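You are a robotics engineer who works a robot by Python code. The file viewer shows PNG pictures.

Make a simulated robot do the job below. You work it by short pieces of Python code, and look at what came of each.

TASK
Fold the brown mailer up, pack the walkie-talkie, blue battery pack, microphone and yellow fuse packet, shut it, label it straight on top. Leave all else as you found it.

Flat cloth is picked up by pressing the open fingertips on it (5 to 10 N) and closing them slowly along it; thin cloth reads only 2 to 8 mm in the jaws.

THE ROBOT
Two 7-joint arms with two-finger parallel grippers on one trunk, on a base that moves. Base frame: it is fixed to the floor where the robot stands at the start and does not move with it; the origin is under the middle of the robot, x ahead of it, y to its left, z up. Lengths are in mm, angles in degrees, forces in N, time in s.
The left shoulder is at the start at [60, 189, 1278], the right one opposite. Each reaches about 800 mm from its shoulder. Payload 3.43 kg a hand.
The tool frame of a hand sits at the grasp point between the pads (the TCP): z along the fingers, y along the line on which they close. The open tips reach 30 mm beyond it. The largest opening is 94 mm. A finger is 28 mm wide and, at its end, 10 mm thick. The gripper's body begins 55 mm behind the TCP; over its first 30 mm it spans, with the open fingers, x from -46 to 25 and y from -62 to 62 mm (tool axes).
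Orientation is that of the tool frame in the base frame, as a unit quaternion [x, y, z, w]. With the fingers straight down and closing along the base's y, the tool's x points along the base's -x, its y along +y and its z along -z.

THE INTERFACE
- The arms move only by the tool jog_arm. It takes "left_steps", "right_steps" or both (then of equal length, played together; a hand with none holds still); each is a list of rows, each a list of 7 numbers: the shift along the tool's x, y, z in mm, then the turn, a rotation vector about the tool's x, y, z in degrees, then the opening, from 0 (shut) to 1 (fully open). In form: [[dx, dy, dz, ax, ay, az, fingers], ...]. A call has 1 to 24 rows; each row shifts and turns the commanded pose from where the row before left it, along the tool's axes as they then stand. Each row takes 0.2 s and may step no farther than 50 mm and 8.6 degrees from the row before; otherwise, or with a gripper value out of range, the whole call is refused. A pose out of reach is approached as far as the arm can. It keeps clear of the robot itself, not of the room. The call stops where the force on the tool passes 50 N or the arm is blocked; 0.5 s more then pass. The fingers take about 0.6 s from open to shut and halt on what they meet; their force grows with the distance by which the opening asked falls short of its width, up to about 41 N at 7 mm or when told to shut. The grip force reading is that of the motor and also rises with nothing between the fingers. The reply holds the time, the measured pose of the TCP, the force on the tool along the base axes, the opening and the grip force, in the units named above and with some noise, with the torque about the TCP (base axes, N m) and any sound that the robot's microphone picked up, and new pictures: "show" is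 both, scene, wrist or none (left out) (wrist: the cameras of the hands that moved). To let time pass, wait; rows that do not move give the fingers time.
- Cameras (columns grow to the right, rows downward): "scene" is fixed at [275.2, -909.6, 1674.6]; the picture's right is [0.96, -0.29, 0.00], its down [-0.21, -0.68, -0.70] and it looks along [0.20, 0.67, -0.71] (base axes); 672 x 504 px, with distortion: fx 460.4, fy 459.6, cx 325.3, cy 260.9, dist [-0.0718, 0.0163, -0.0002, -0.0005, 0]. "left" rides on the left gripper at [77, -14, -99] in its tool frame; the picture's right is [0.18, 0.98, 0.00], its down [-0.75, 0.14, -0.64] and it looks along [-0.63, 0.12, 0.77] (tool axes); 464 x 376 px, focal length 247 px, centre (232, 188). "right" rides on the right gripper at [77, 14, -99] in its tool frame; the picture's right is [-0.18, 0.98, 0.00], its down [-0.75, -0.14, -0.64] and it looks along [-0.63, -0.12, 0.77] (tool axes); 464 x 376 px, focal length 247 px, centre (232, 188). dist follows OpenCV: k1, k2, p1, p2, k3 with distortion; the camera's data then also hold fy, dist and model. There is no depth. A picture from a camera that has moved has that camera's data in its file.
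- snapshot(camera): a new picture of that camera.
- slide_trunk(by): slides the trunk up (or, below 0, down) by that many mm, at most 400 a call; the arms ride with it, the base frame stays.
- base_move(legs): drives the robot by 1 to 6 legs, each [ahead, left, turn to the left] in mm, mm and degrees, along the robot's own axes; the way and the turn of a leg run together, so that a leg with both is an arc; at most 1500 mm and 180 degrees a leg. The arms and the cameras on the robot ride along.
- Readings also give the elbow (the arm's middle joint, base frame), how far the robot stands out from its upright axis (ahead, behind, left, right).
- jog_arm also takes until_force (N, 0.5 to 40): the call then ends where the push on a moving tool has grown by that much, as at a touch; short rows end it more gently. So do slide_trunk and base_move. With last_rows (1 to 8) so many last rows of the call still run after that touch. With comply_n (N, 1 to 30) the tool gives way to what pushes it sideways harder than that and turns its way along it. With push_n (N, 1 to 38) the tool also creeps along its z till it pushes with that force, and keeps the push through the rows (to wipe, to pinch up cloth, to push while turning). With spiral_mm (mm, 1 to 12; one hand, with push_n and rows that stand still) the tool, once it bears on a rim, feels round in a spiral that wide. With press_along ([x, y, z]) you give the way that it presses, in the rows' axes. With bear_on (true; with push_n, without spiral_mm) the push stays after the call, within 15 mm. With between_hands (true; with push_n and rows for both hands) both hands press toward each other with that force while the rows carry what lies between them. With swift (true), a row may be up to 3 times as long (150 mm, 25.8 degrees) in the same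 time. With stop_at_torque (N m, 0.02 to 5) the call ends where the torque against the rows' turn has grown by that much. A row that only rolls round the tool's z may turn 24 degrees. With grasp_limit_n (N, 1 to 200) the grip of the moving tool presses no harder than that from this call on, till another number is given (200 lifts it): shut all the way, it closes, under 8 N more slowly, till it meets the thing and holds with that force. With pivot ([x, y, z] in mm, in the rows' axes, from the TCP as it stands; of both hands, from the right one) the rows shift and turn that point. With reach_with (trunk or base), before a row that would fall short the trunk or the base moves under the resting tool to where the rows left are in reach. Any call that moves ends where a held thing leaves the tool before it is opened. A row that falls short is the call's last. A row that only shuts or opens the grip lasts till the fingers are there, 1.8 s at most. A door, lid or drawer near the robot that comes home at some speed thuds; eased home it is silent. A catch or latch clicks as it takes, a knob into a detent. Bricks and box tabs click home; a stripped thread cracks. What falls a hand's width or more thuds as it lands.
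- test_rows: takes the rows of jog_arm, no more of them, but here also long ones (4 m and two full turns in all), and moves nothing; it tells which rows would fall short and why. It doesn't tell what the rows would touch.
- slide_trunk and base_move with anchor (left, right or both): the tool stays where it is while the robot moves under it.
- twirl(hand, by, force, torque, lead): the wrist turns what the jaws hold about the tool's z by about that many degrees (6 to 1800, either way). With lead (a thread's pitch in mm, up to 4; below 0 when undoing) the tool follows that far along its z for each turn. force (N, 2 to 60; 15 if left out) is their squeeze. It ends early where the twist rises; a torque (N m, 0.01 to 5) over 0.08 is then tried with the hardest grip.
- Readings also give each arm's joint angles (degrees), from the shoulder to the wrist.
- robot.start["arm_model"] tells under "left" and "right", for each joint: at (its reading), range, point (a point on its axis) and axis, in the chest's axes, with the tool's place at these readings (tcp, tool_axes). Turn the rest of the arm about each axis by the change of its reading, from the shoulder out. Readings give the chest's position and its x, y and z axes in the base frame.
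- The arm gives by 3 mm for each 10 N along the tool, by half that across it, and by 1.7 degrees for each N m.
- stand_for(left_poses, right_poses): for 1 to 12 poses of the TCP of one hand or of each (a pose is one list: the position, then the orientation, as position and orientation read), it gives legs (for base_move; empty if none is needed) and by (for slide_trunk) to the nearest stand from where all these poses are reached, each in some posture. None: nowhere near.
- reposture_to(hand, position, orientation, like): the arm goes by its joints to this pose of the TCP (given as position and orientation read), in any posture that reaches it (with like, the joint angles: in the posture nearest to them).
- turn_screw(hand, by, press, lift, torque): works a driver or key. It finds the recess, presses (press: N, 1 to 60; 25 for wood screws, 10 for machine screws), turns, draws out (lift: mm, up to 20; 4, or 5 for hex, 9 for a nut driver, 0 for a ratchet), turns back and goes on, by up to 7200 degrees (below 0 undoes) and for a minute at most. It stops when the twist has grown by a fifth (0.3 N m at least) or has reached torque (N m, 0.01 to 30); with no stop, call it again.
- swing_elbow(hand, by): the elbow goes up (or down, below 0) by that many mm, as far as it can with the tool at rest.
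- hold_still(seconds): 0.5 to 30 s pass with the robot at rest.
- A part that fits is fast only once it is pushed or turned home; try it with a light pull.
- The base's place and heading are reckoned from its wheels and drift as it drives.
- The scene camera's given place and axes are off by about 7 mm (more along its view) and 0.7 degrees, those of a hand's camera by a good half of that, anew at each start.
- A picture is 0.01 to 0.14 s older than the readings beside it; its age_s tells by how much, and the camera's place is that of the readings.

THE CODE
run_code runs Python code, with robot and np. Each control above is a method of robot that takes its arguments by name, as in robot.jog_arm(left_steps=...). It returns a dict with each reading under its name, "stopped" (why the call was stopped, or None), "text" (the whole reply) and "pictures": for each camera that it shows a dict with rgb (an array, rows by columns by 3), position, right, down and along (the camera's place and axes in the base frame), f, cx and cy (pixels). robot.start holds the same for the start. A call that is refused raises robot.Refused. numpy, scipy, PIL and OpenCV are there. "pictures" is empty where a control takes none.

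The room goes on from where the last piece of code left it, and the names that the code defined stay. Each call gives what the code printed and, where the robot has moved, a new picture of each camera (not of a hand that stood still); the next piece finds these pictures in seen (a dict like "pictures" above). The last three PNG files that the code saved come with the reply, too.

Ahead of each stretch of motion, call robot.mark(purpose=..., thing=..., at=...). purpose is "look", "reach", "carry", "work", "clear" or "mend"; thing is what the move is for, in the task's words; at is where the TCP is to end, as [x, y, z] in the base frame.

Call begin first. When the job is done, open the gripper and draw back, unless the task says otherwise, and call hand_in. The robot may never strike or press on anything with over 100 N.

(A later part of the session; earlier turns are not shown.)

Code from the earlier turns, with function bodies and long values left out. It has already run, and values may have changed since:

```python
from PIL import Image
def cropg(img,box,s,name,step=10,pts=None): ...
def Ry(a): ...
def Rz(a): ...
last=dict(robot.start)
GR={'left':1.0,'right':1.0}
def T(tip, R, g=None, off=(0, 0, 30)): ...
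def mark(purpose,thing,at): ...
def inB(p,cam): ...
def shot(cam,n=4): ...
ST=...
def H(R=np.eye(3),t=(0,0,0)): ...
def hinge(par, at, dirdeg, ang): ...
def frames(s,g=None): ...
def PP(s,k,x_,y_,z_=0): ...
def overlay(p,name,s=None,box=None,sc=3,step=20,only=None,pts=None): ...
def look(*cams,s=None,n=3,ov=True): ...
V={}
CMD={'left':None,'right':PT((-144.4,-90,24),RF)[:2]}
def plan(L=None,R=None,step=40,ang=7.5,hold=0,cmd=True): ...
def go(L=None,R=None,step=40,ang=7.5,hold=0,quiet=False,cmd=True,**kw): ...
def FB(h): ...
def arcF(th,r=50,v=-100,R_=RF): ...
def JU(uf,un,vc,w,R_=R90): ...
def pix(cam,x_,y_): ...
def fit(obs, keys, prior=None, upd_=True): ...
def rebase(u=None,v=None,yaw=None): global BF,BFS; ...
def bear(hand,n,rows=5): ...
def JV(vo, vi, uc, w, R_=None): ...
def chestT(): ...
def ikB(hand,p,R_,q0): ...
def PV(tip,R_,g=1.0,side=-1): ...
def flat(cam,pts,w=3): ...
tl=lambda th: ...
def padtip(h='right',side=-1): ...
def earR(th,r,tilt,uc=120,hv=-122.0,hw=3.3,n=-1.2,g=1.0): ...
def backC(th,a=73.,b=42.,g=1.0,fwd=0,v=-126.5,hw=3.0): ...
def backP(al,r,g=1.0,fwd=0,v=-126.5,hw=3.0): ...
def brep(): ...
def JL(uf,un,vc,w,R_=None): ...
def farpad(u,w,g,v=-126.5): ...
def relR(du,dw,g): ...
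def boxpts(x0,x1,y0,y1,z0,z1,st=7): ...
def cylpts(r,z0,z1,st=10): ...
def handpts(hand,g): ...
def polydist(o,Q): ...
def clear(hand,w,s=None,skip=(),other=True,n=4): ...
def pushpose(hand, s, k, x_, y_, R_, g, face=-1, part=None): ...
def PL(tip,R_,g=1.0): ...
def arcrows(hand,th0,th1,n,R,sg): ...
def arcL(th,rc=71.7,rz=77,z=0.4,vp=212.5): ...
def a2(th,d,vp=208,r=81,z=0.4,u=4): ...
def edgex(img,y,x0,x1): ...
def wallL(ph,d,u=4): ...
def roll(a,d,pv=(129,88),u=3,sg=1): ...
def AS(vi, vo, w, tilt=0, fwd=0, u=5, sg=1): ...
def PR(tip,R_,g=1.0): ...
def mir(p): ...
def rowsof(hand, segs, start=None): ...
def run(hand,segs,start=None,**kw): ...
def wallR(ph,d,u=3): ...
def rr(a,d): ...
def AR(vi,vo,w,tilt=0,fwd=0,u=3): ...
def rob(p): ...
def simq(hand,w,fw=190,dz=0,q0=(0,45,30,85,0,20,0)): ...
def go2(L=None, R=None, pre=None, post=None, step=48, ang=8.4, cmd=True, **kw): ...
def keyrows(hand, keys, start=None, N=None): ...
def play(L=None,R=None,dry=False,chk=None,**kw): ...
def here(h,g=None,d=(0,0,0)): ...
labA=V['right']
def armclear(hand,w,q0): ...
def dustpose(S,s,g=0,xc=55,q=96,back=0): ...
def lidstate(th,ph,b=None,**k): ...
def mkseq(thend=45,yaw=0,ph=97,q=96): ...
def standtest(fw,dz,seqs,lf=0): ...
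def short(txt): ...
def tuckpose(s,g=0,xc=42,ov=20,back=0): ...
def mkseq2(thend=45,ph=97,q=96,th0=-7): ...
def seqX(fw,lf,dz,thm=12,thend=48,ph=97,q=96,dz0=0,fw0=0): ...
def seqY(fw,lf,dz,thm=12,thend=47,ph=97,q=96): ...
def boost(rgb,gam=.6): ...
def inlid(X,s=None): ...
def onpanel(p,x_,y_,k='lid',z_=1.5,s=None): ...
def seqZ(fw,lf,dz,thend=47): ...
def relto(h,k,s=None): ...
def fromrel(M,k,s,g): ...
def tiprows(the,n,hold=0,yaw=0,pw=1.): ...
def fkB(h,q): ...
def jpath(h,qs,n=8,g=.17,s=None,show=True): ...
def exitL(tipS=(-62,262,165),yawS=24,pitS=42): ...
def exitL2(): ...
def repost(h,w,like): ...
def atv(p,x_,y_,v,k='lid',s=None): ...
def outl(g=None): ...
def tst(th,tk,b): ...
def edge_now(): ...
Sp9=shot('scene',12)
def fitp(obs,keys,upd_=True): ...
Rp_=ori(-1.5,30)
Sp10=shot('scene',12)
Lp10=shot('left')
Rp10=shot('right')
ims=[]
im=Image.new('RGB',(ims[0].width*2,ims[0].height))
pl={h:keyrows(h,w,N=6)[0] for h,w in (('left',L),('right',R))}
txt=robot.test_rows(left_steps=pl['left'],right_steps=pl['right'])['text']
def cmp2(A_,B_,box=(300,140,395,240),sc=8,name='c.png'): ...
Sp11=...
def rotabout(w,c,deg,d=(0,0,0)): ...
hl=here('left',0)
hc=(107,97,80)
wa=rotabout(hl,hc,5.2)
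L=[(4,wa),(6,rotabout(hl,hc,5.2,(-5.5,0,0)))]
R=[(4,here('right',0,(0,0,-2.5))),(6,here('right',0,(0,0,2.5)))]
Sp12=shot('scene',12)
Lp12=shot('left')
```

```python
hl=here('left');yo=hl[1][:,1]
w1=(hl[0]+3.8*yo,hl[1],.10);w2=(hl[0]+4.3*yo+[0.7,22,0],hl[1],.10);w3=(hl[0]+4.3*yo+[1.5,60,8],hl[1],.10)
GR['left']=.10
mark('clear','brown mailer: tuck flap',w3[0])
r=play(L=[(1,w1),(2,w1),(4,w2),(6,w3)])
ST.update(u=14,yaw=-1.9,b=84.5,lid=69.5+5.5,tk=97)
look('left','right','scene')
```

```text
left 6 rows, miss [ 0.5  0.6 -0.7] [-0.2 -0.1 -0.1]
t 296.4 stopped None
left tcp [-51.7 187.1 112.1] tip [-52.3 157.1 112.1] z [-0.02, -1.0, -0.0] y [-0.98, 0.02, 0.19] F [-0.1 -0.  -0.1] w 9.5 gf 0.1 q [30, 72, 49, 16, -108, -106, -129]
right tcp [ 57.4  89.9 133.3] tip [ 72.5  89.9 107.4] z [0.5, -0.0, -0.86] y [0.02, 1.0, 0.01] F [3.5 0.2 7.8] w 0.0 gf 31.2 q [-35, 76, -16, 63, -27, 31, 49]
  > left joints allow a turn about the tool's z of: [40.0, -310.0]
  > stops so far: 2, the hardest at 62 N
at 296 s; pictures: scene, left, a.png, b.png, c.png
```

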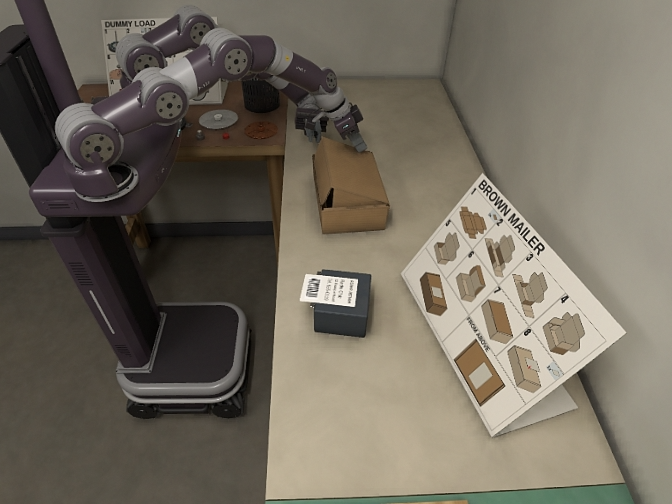

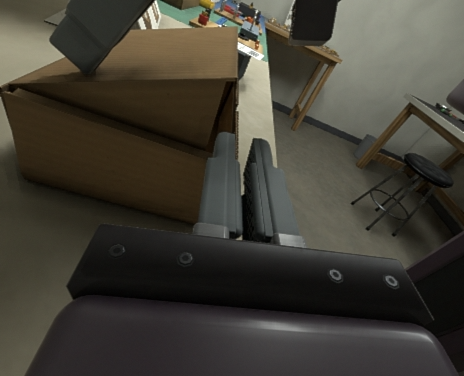

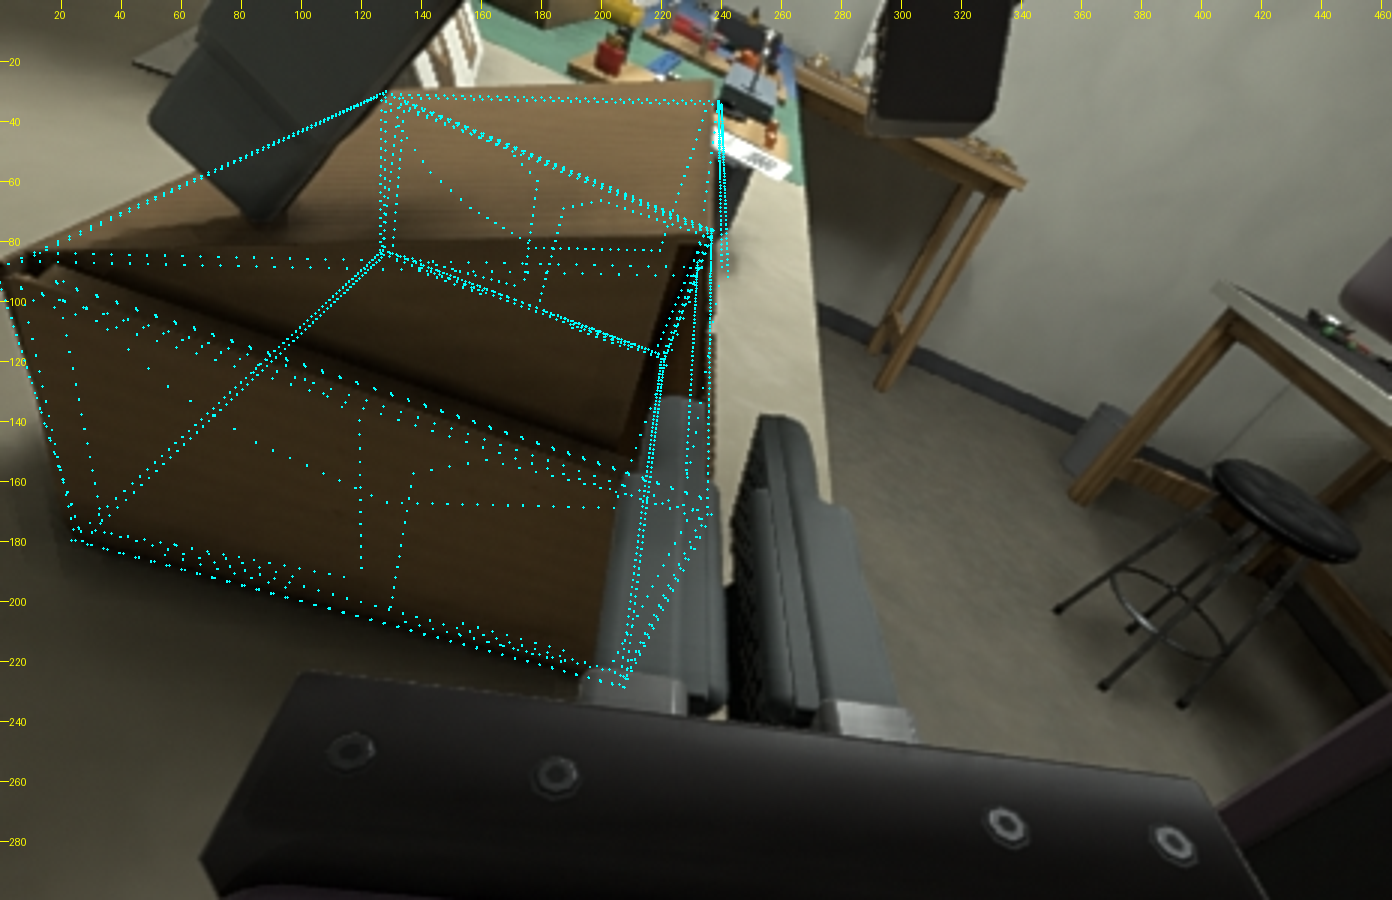

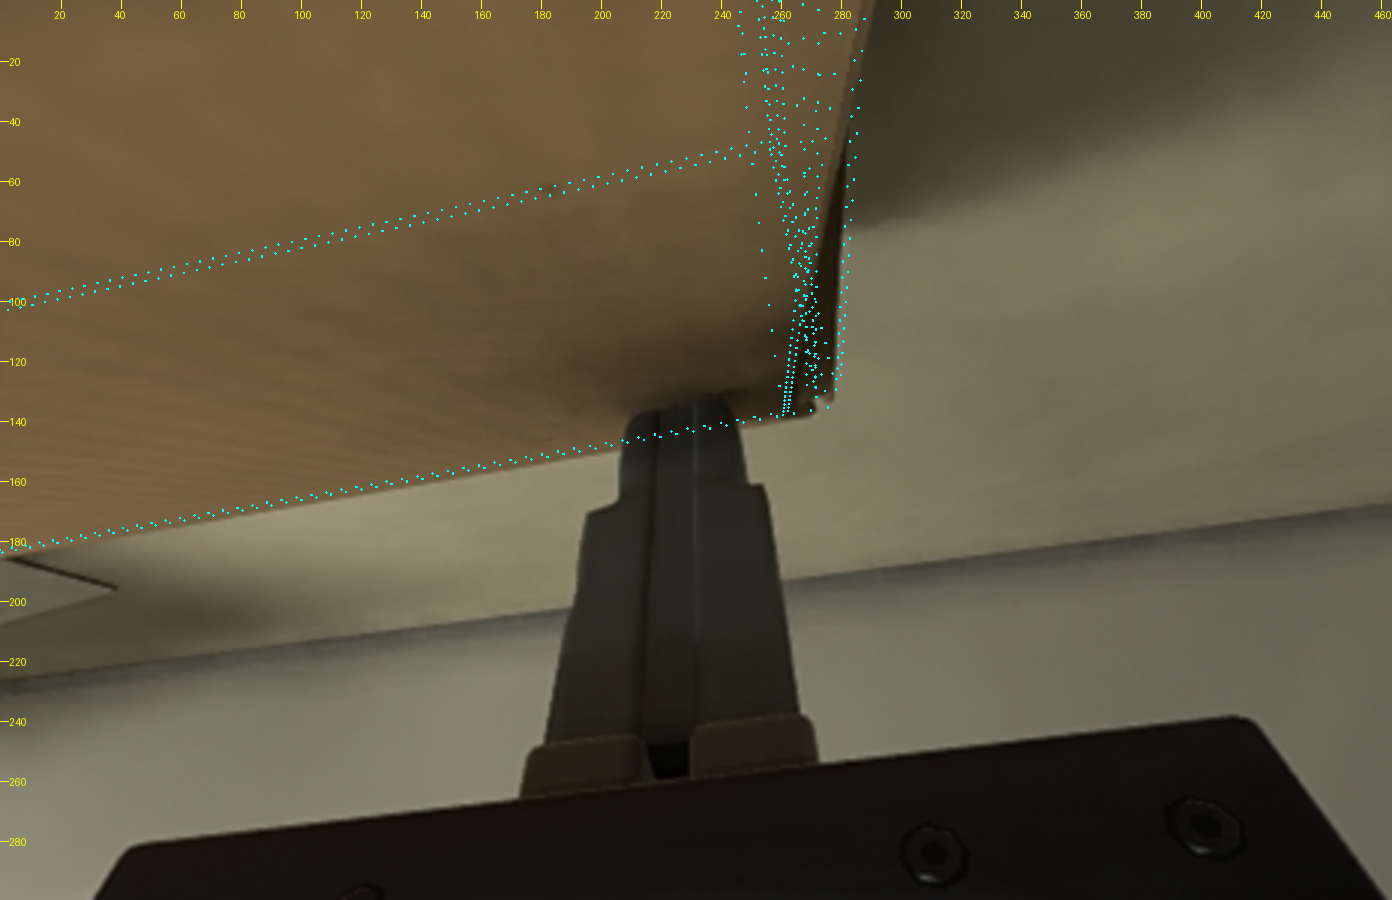

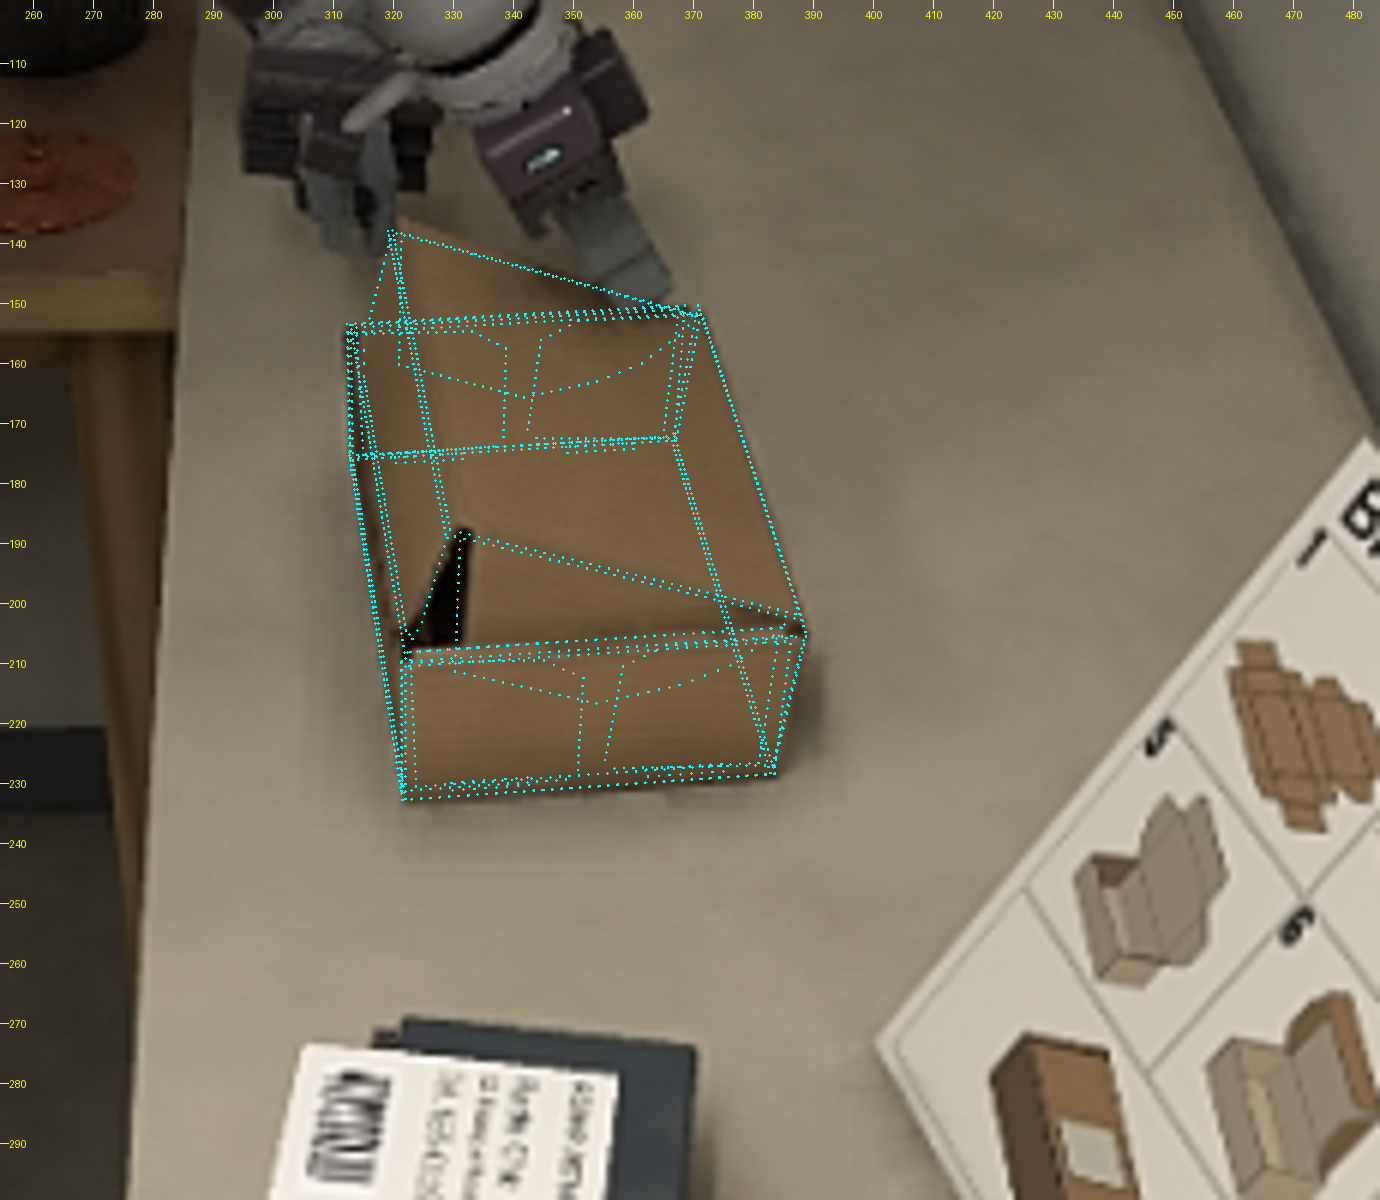

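```python
print(CMD['right'][0]+30*CMD['right'][1][:,2])
R=[(3,T((90,35,93.5),Rp_,0)),(7,T((89,30,82),Rp_,0))]
txt=robot.test_rows(right_steps=keyrows('right',R,N=7)[0])['text'];print(txt)
if 'every row' in txt:
    mark('work','brown mailer: lid',R[-1][1][0])
    r=play(R=R)
    look('left','scene');Sp13=V['scene'];cmp2(Sp12,Sp13)
```

```text
[ 73.8  89.4 103.1]
every row is in reach
right 7 rows, miss [-2.5  2.   6. ] [-0.   0.1  0.2]
t 298.3 stopped None
left tcp [-52.  187.1 112.2] tip [-52.5 157.1 112.1] z [-0.02, -1.0, -0.0] y [-0.98, 0.02, 0.18] F [-0.5  0.2 -1.1] w 9.5 gf 0.0 q [30, 72, 49, 16, -108, -106, -129]
right tcp [ 71.5  32.  114. ] tip [86.5 32.  88. ] z [0.5, 0.0, -0.87] y [0.02, 1.0, 0.01] F [0.4 2.5 8.3] w 0.0 gf 31.9 q [-28, 75, -13, 67, -26, 25, 44]
  > right joints allow a turn about the tool's z of: [130.0, -210.0]
  > stops so far: 2, the hardest at 62 N
at 298 s; pictures: scene, right, a.png, b.png, c.png
```

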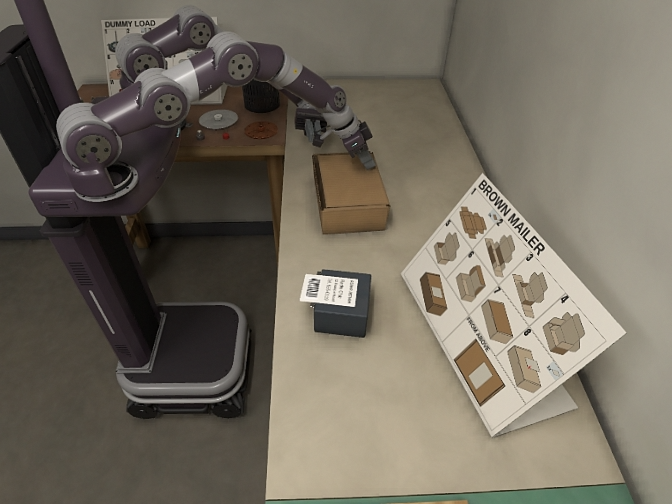

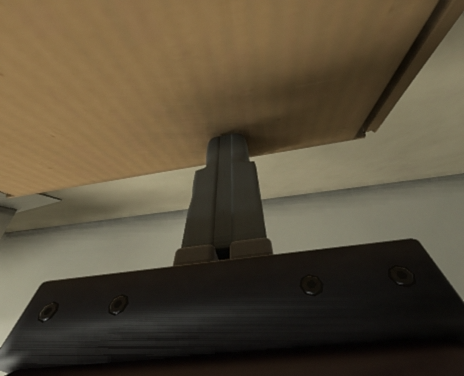

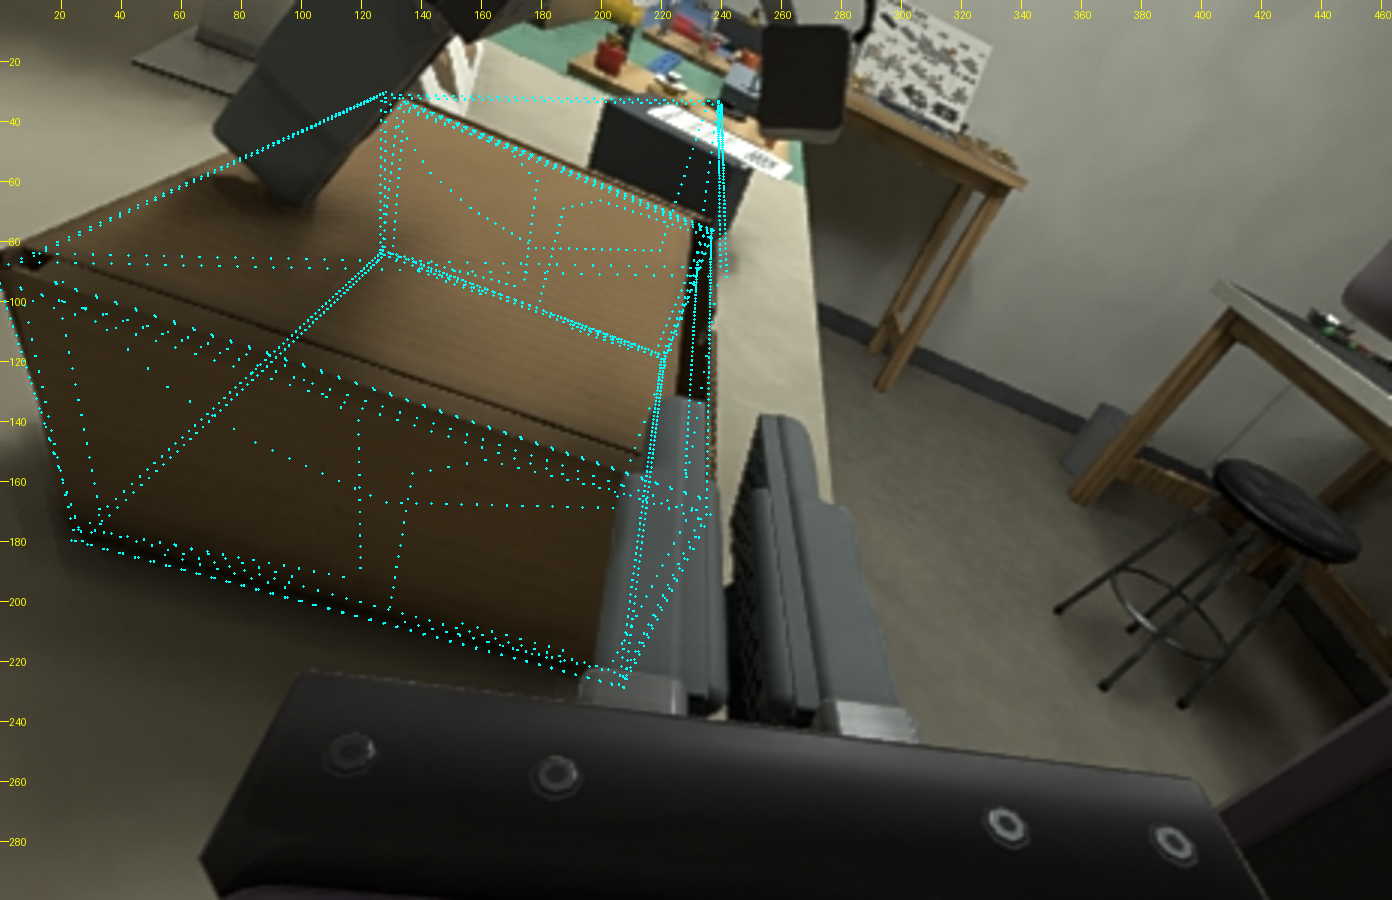

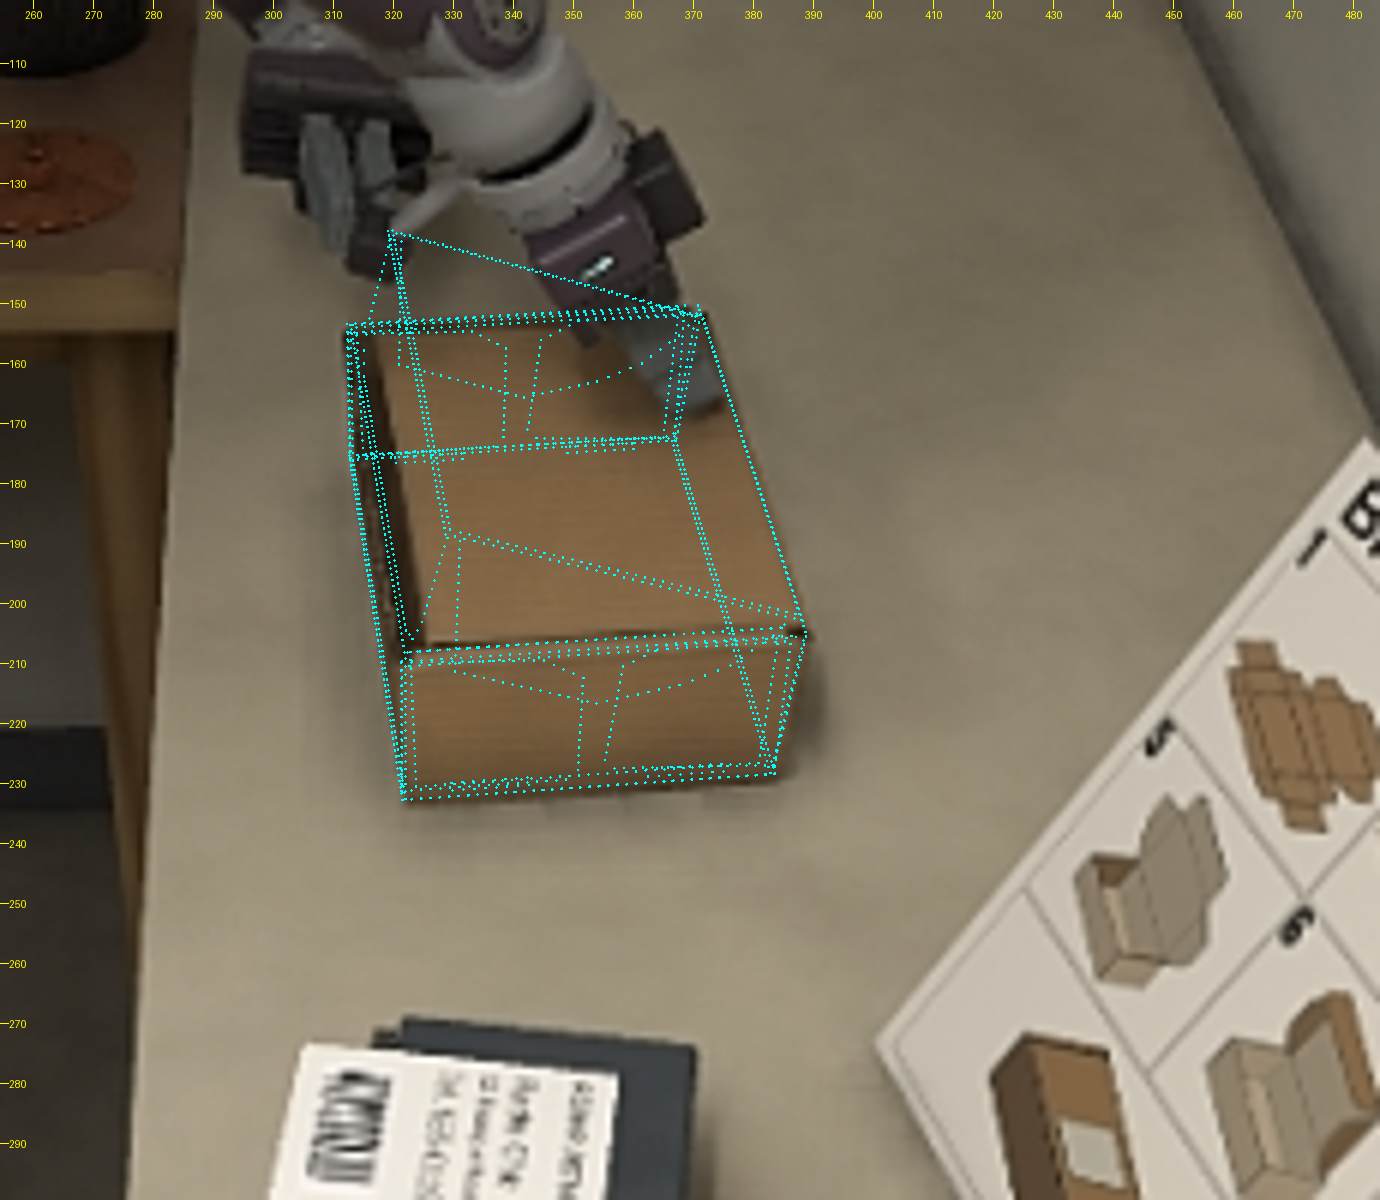

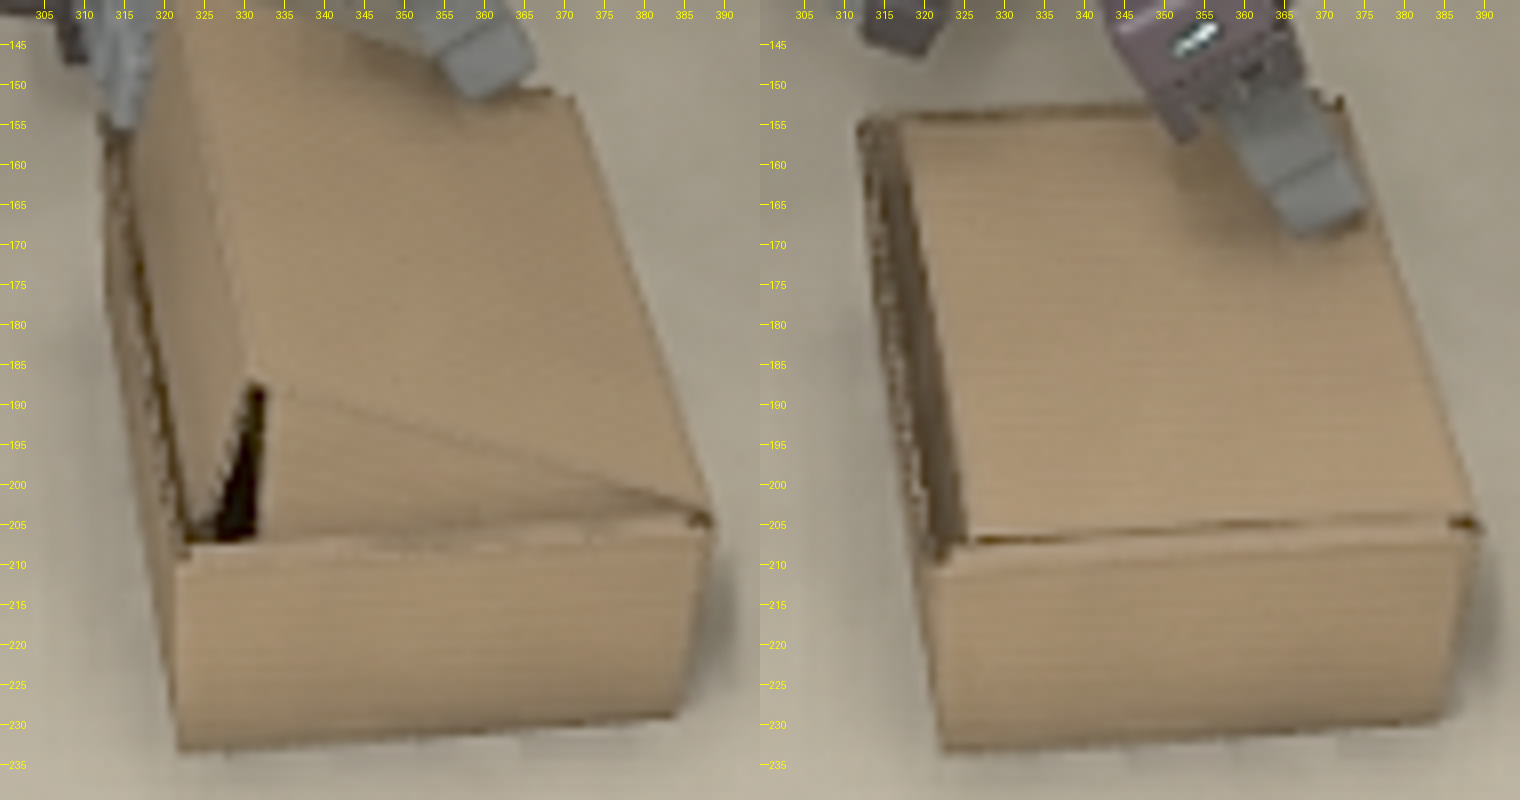

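```python
R=[(2,T((87,29,75.5),Rp_,0)),(6,T((64,28,75),Rp_,0))]
mark('work','brown mailer: lid',R[-1][1][0])
r=play(R=R)
look('left','right','scene');Sp14=V['scene'];cmp2(Sp13,Sp14)
```

```text
right 6 rows, miss [ 2.9  0.8 13.1] [ 0.1 -1.2  0.2]
t 299.9 stopped None
left tcp [-52.  186.7 112.5] tip [-52.5 156.7 112.4] z [-0.02, -1.0, -0.0] y [-0.98, 0.02, 0.18] F [-0.8  0.2  0.1] w 9.5 gf 0.0 q [30, 72, 49, 16, -108, -106, -129]
right tcp [ 51.9  28.8 114.1] tip [67.4 28.9 88.4] z [0.52, 0.0, -0.86] y [0.02, 1.0, 0.01] F [ 9.3 -0.5 19.8] w 0.0 gf 31.6 q [-29, 70, -11, 76, -36, 19, 56]
  > right joints allow a turn about the tool's z of: [120.0, -220.0]
  > stops so far: 2, the hardest at 62 N
at 300 s; pictures: scene, right, a.png, b.png, c.png
```

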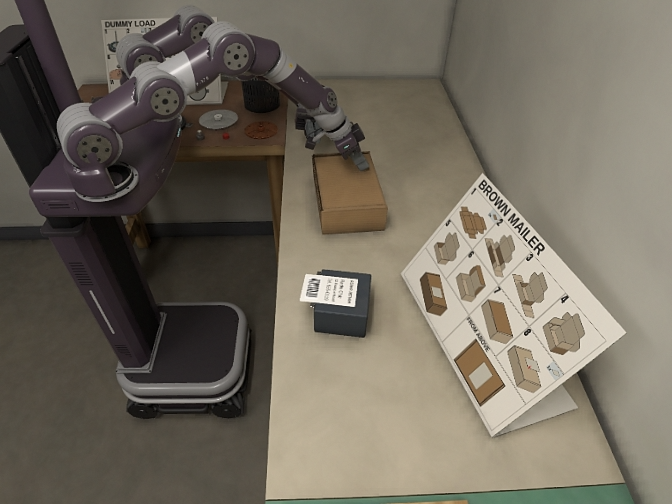

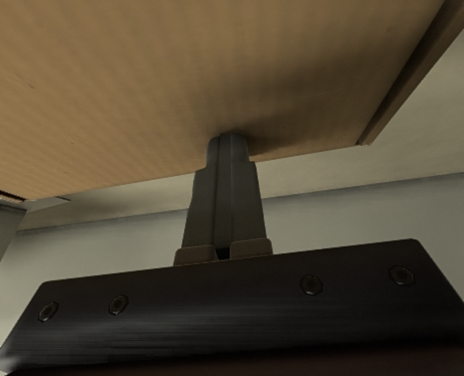

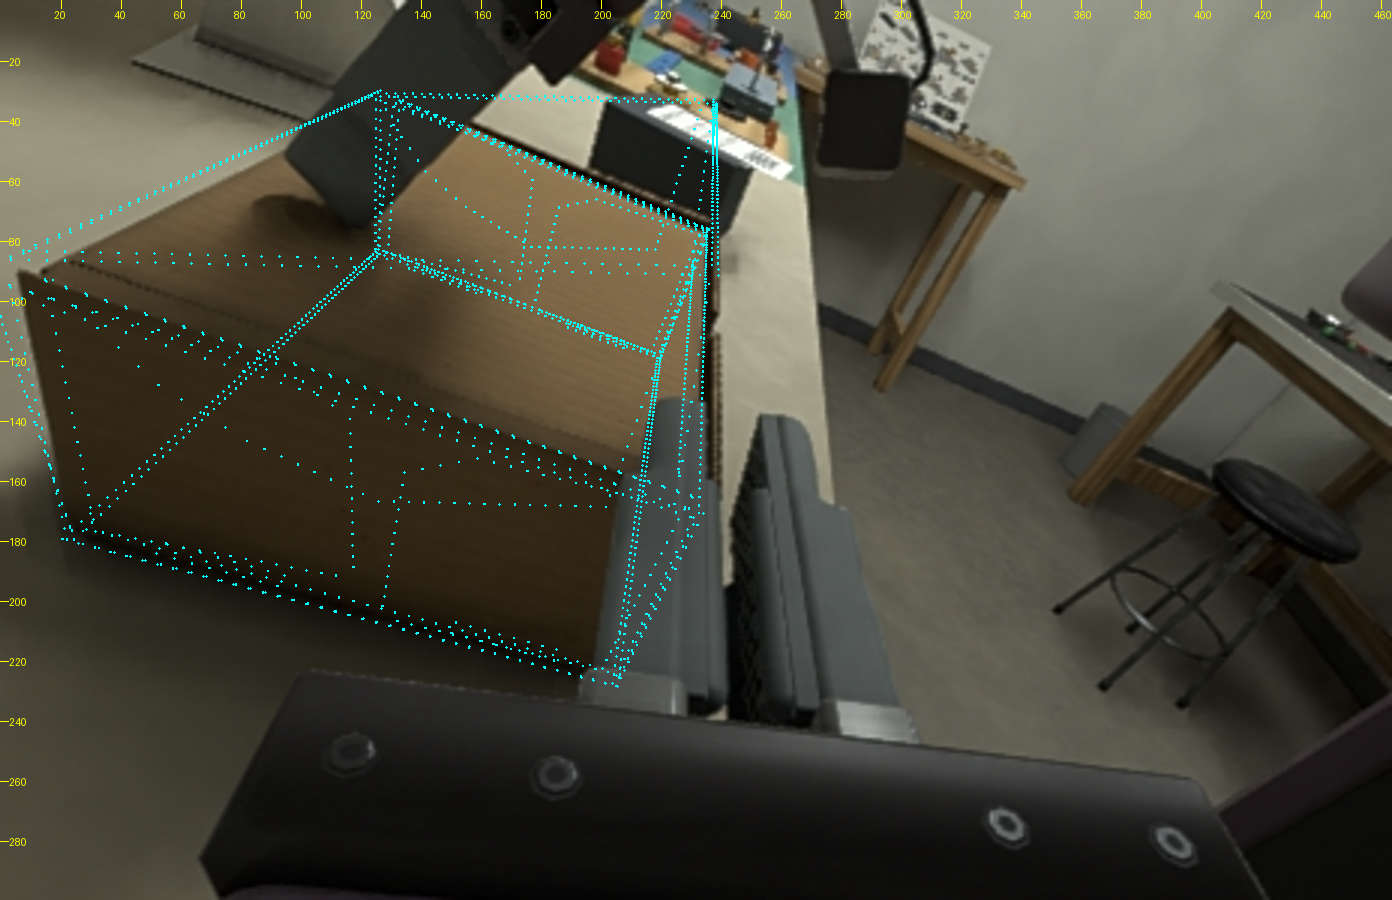

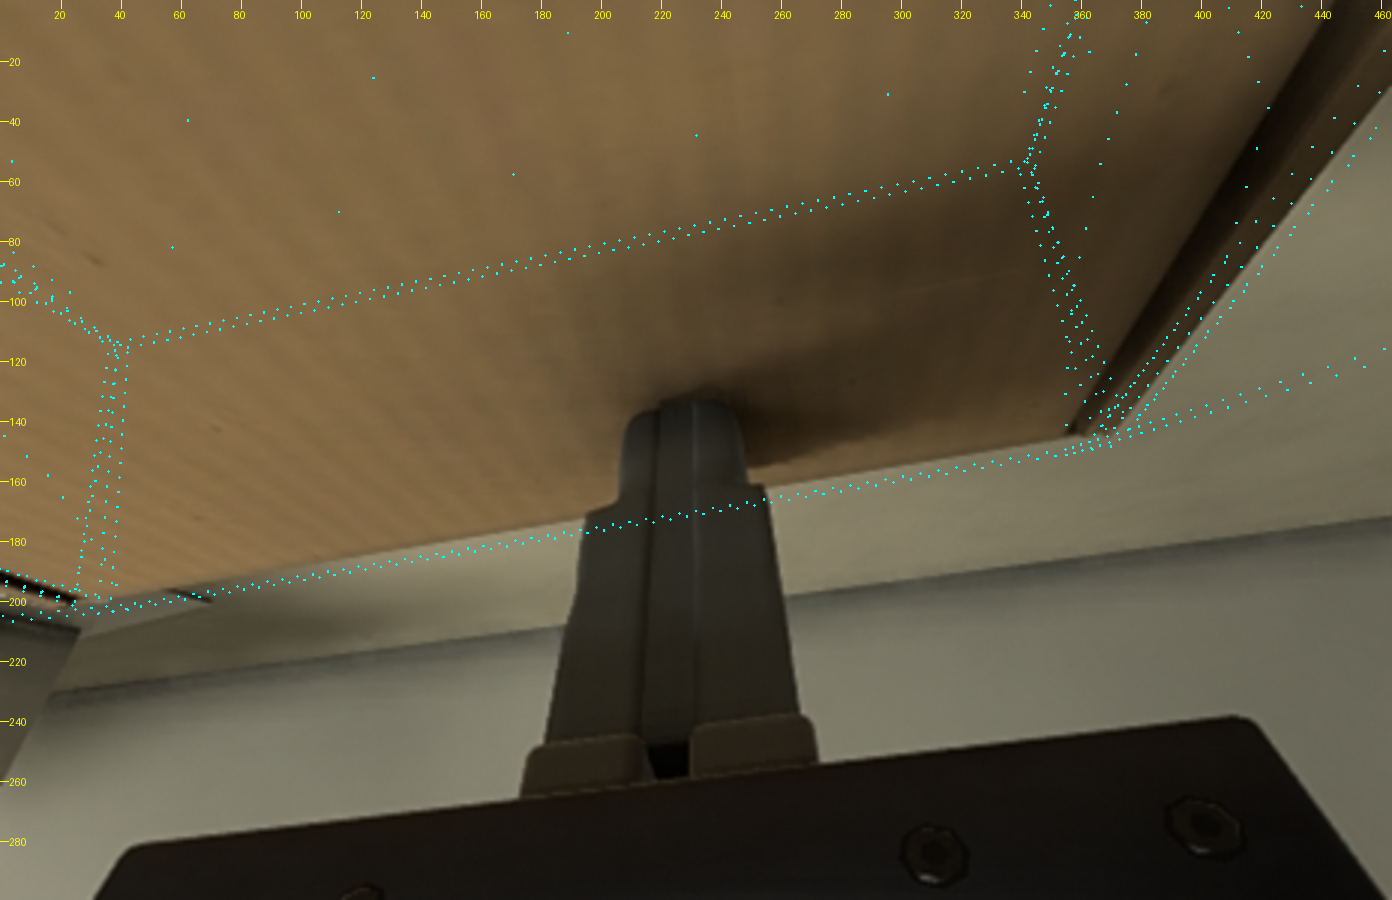

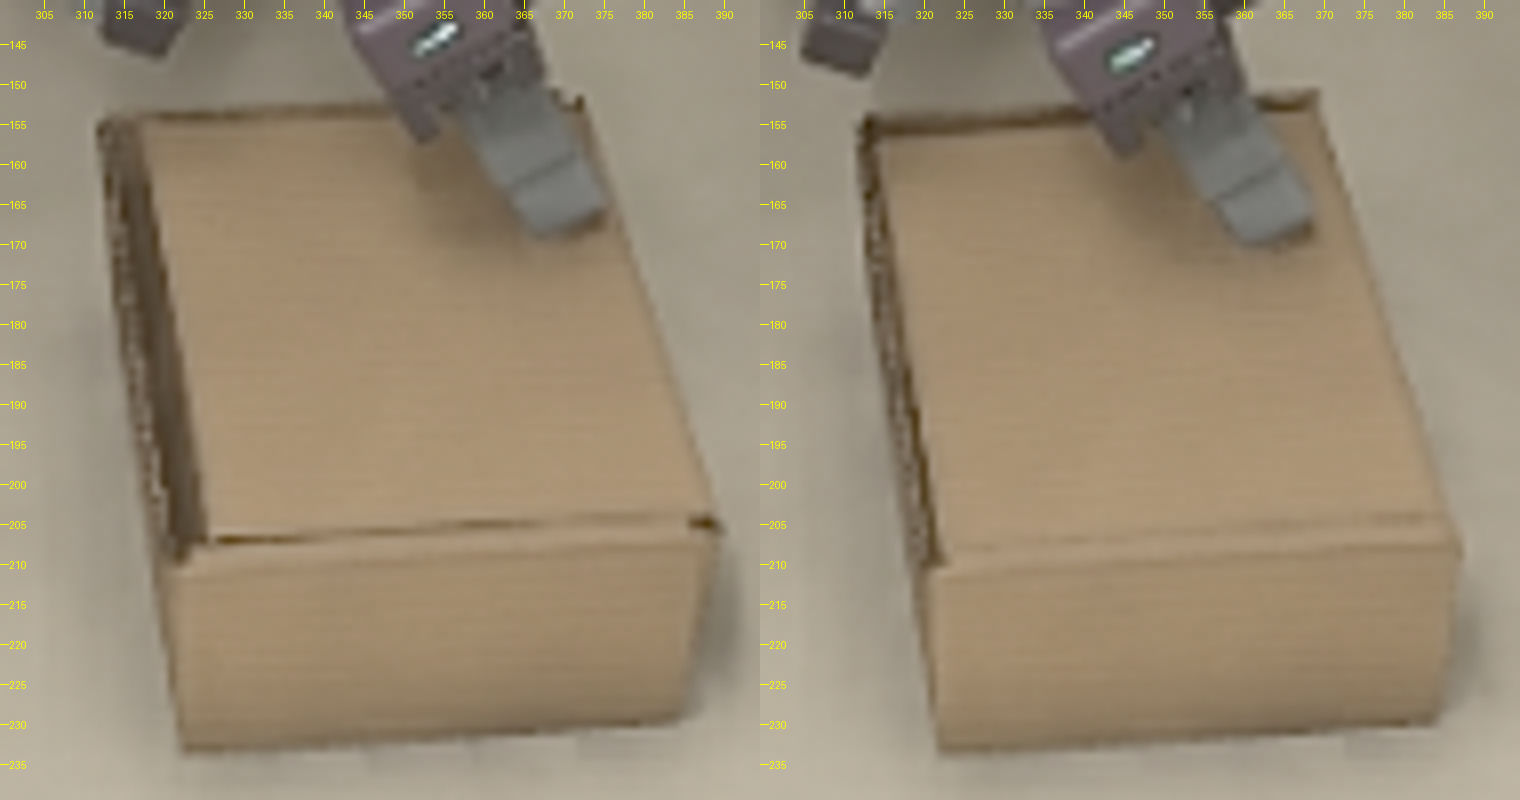

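```python
Sp14=shot('scene',12)
cropg(Sp14['rgb'],(290,260,380,345),12,'a.png',5)
# poster rectified from the scene camera
import cv2
src=np.float32([(482.5,173.5),(625.5,332),(492.5,436.5),(401,274.5)]);dst=np.float32([(0,0),(1200,0),(1200,900),(0,900)])
Hm=cv2.getPerspectiveTransform(src,dst);Image.fromarray(cv2.warpPerspective(np.asarray(Sp14['rgb']).astype(np.uint8),Hm,(1200,900),flags=cv2.INTER_CUBIC)).save('b.png')
cropg(labA['rgb'],(0,0,464,376),3,'c.png',20);print(labA['position'])
```

```text
[ -76.  -257.9  310.5]
at 300 s; pictures: a.png, b.png, c.png
```

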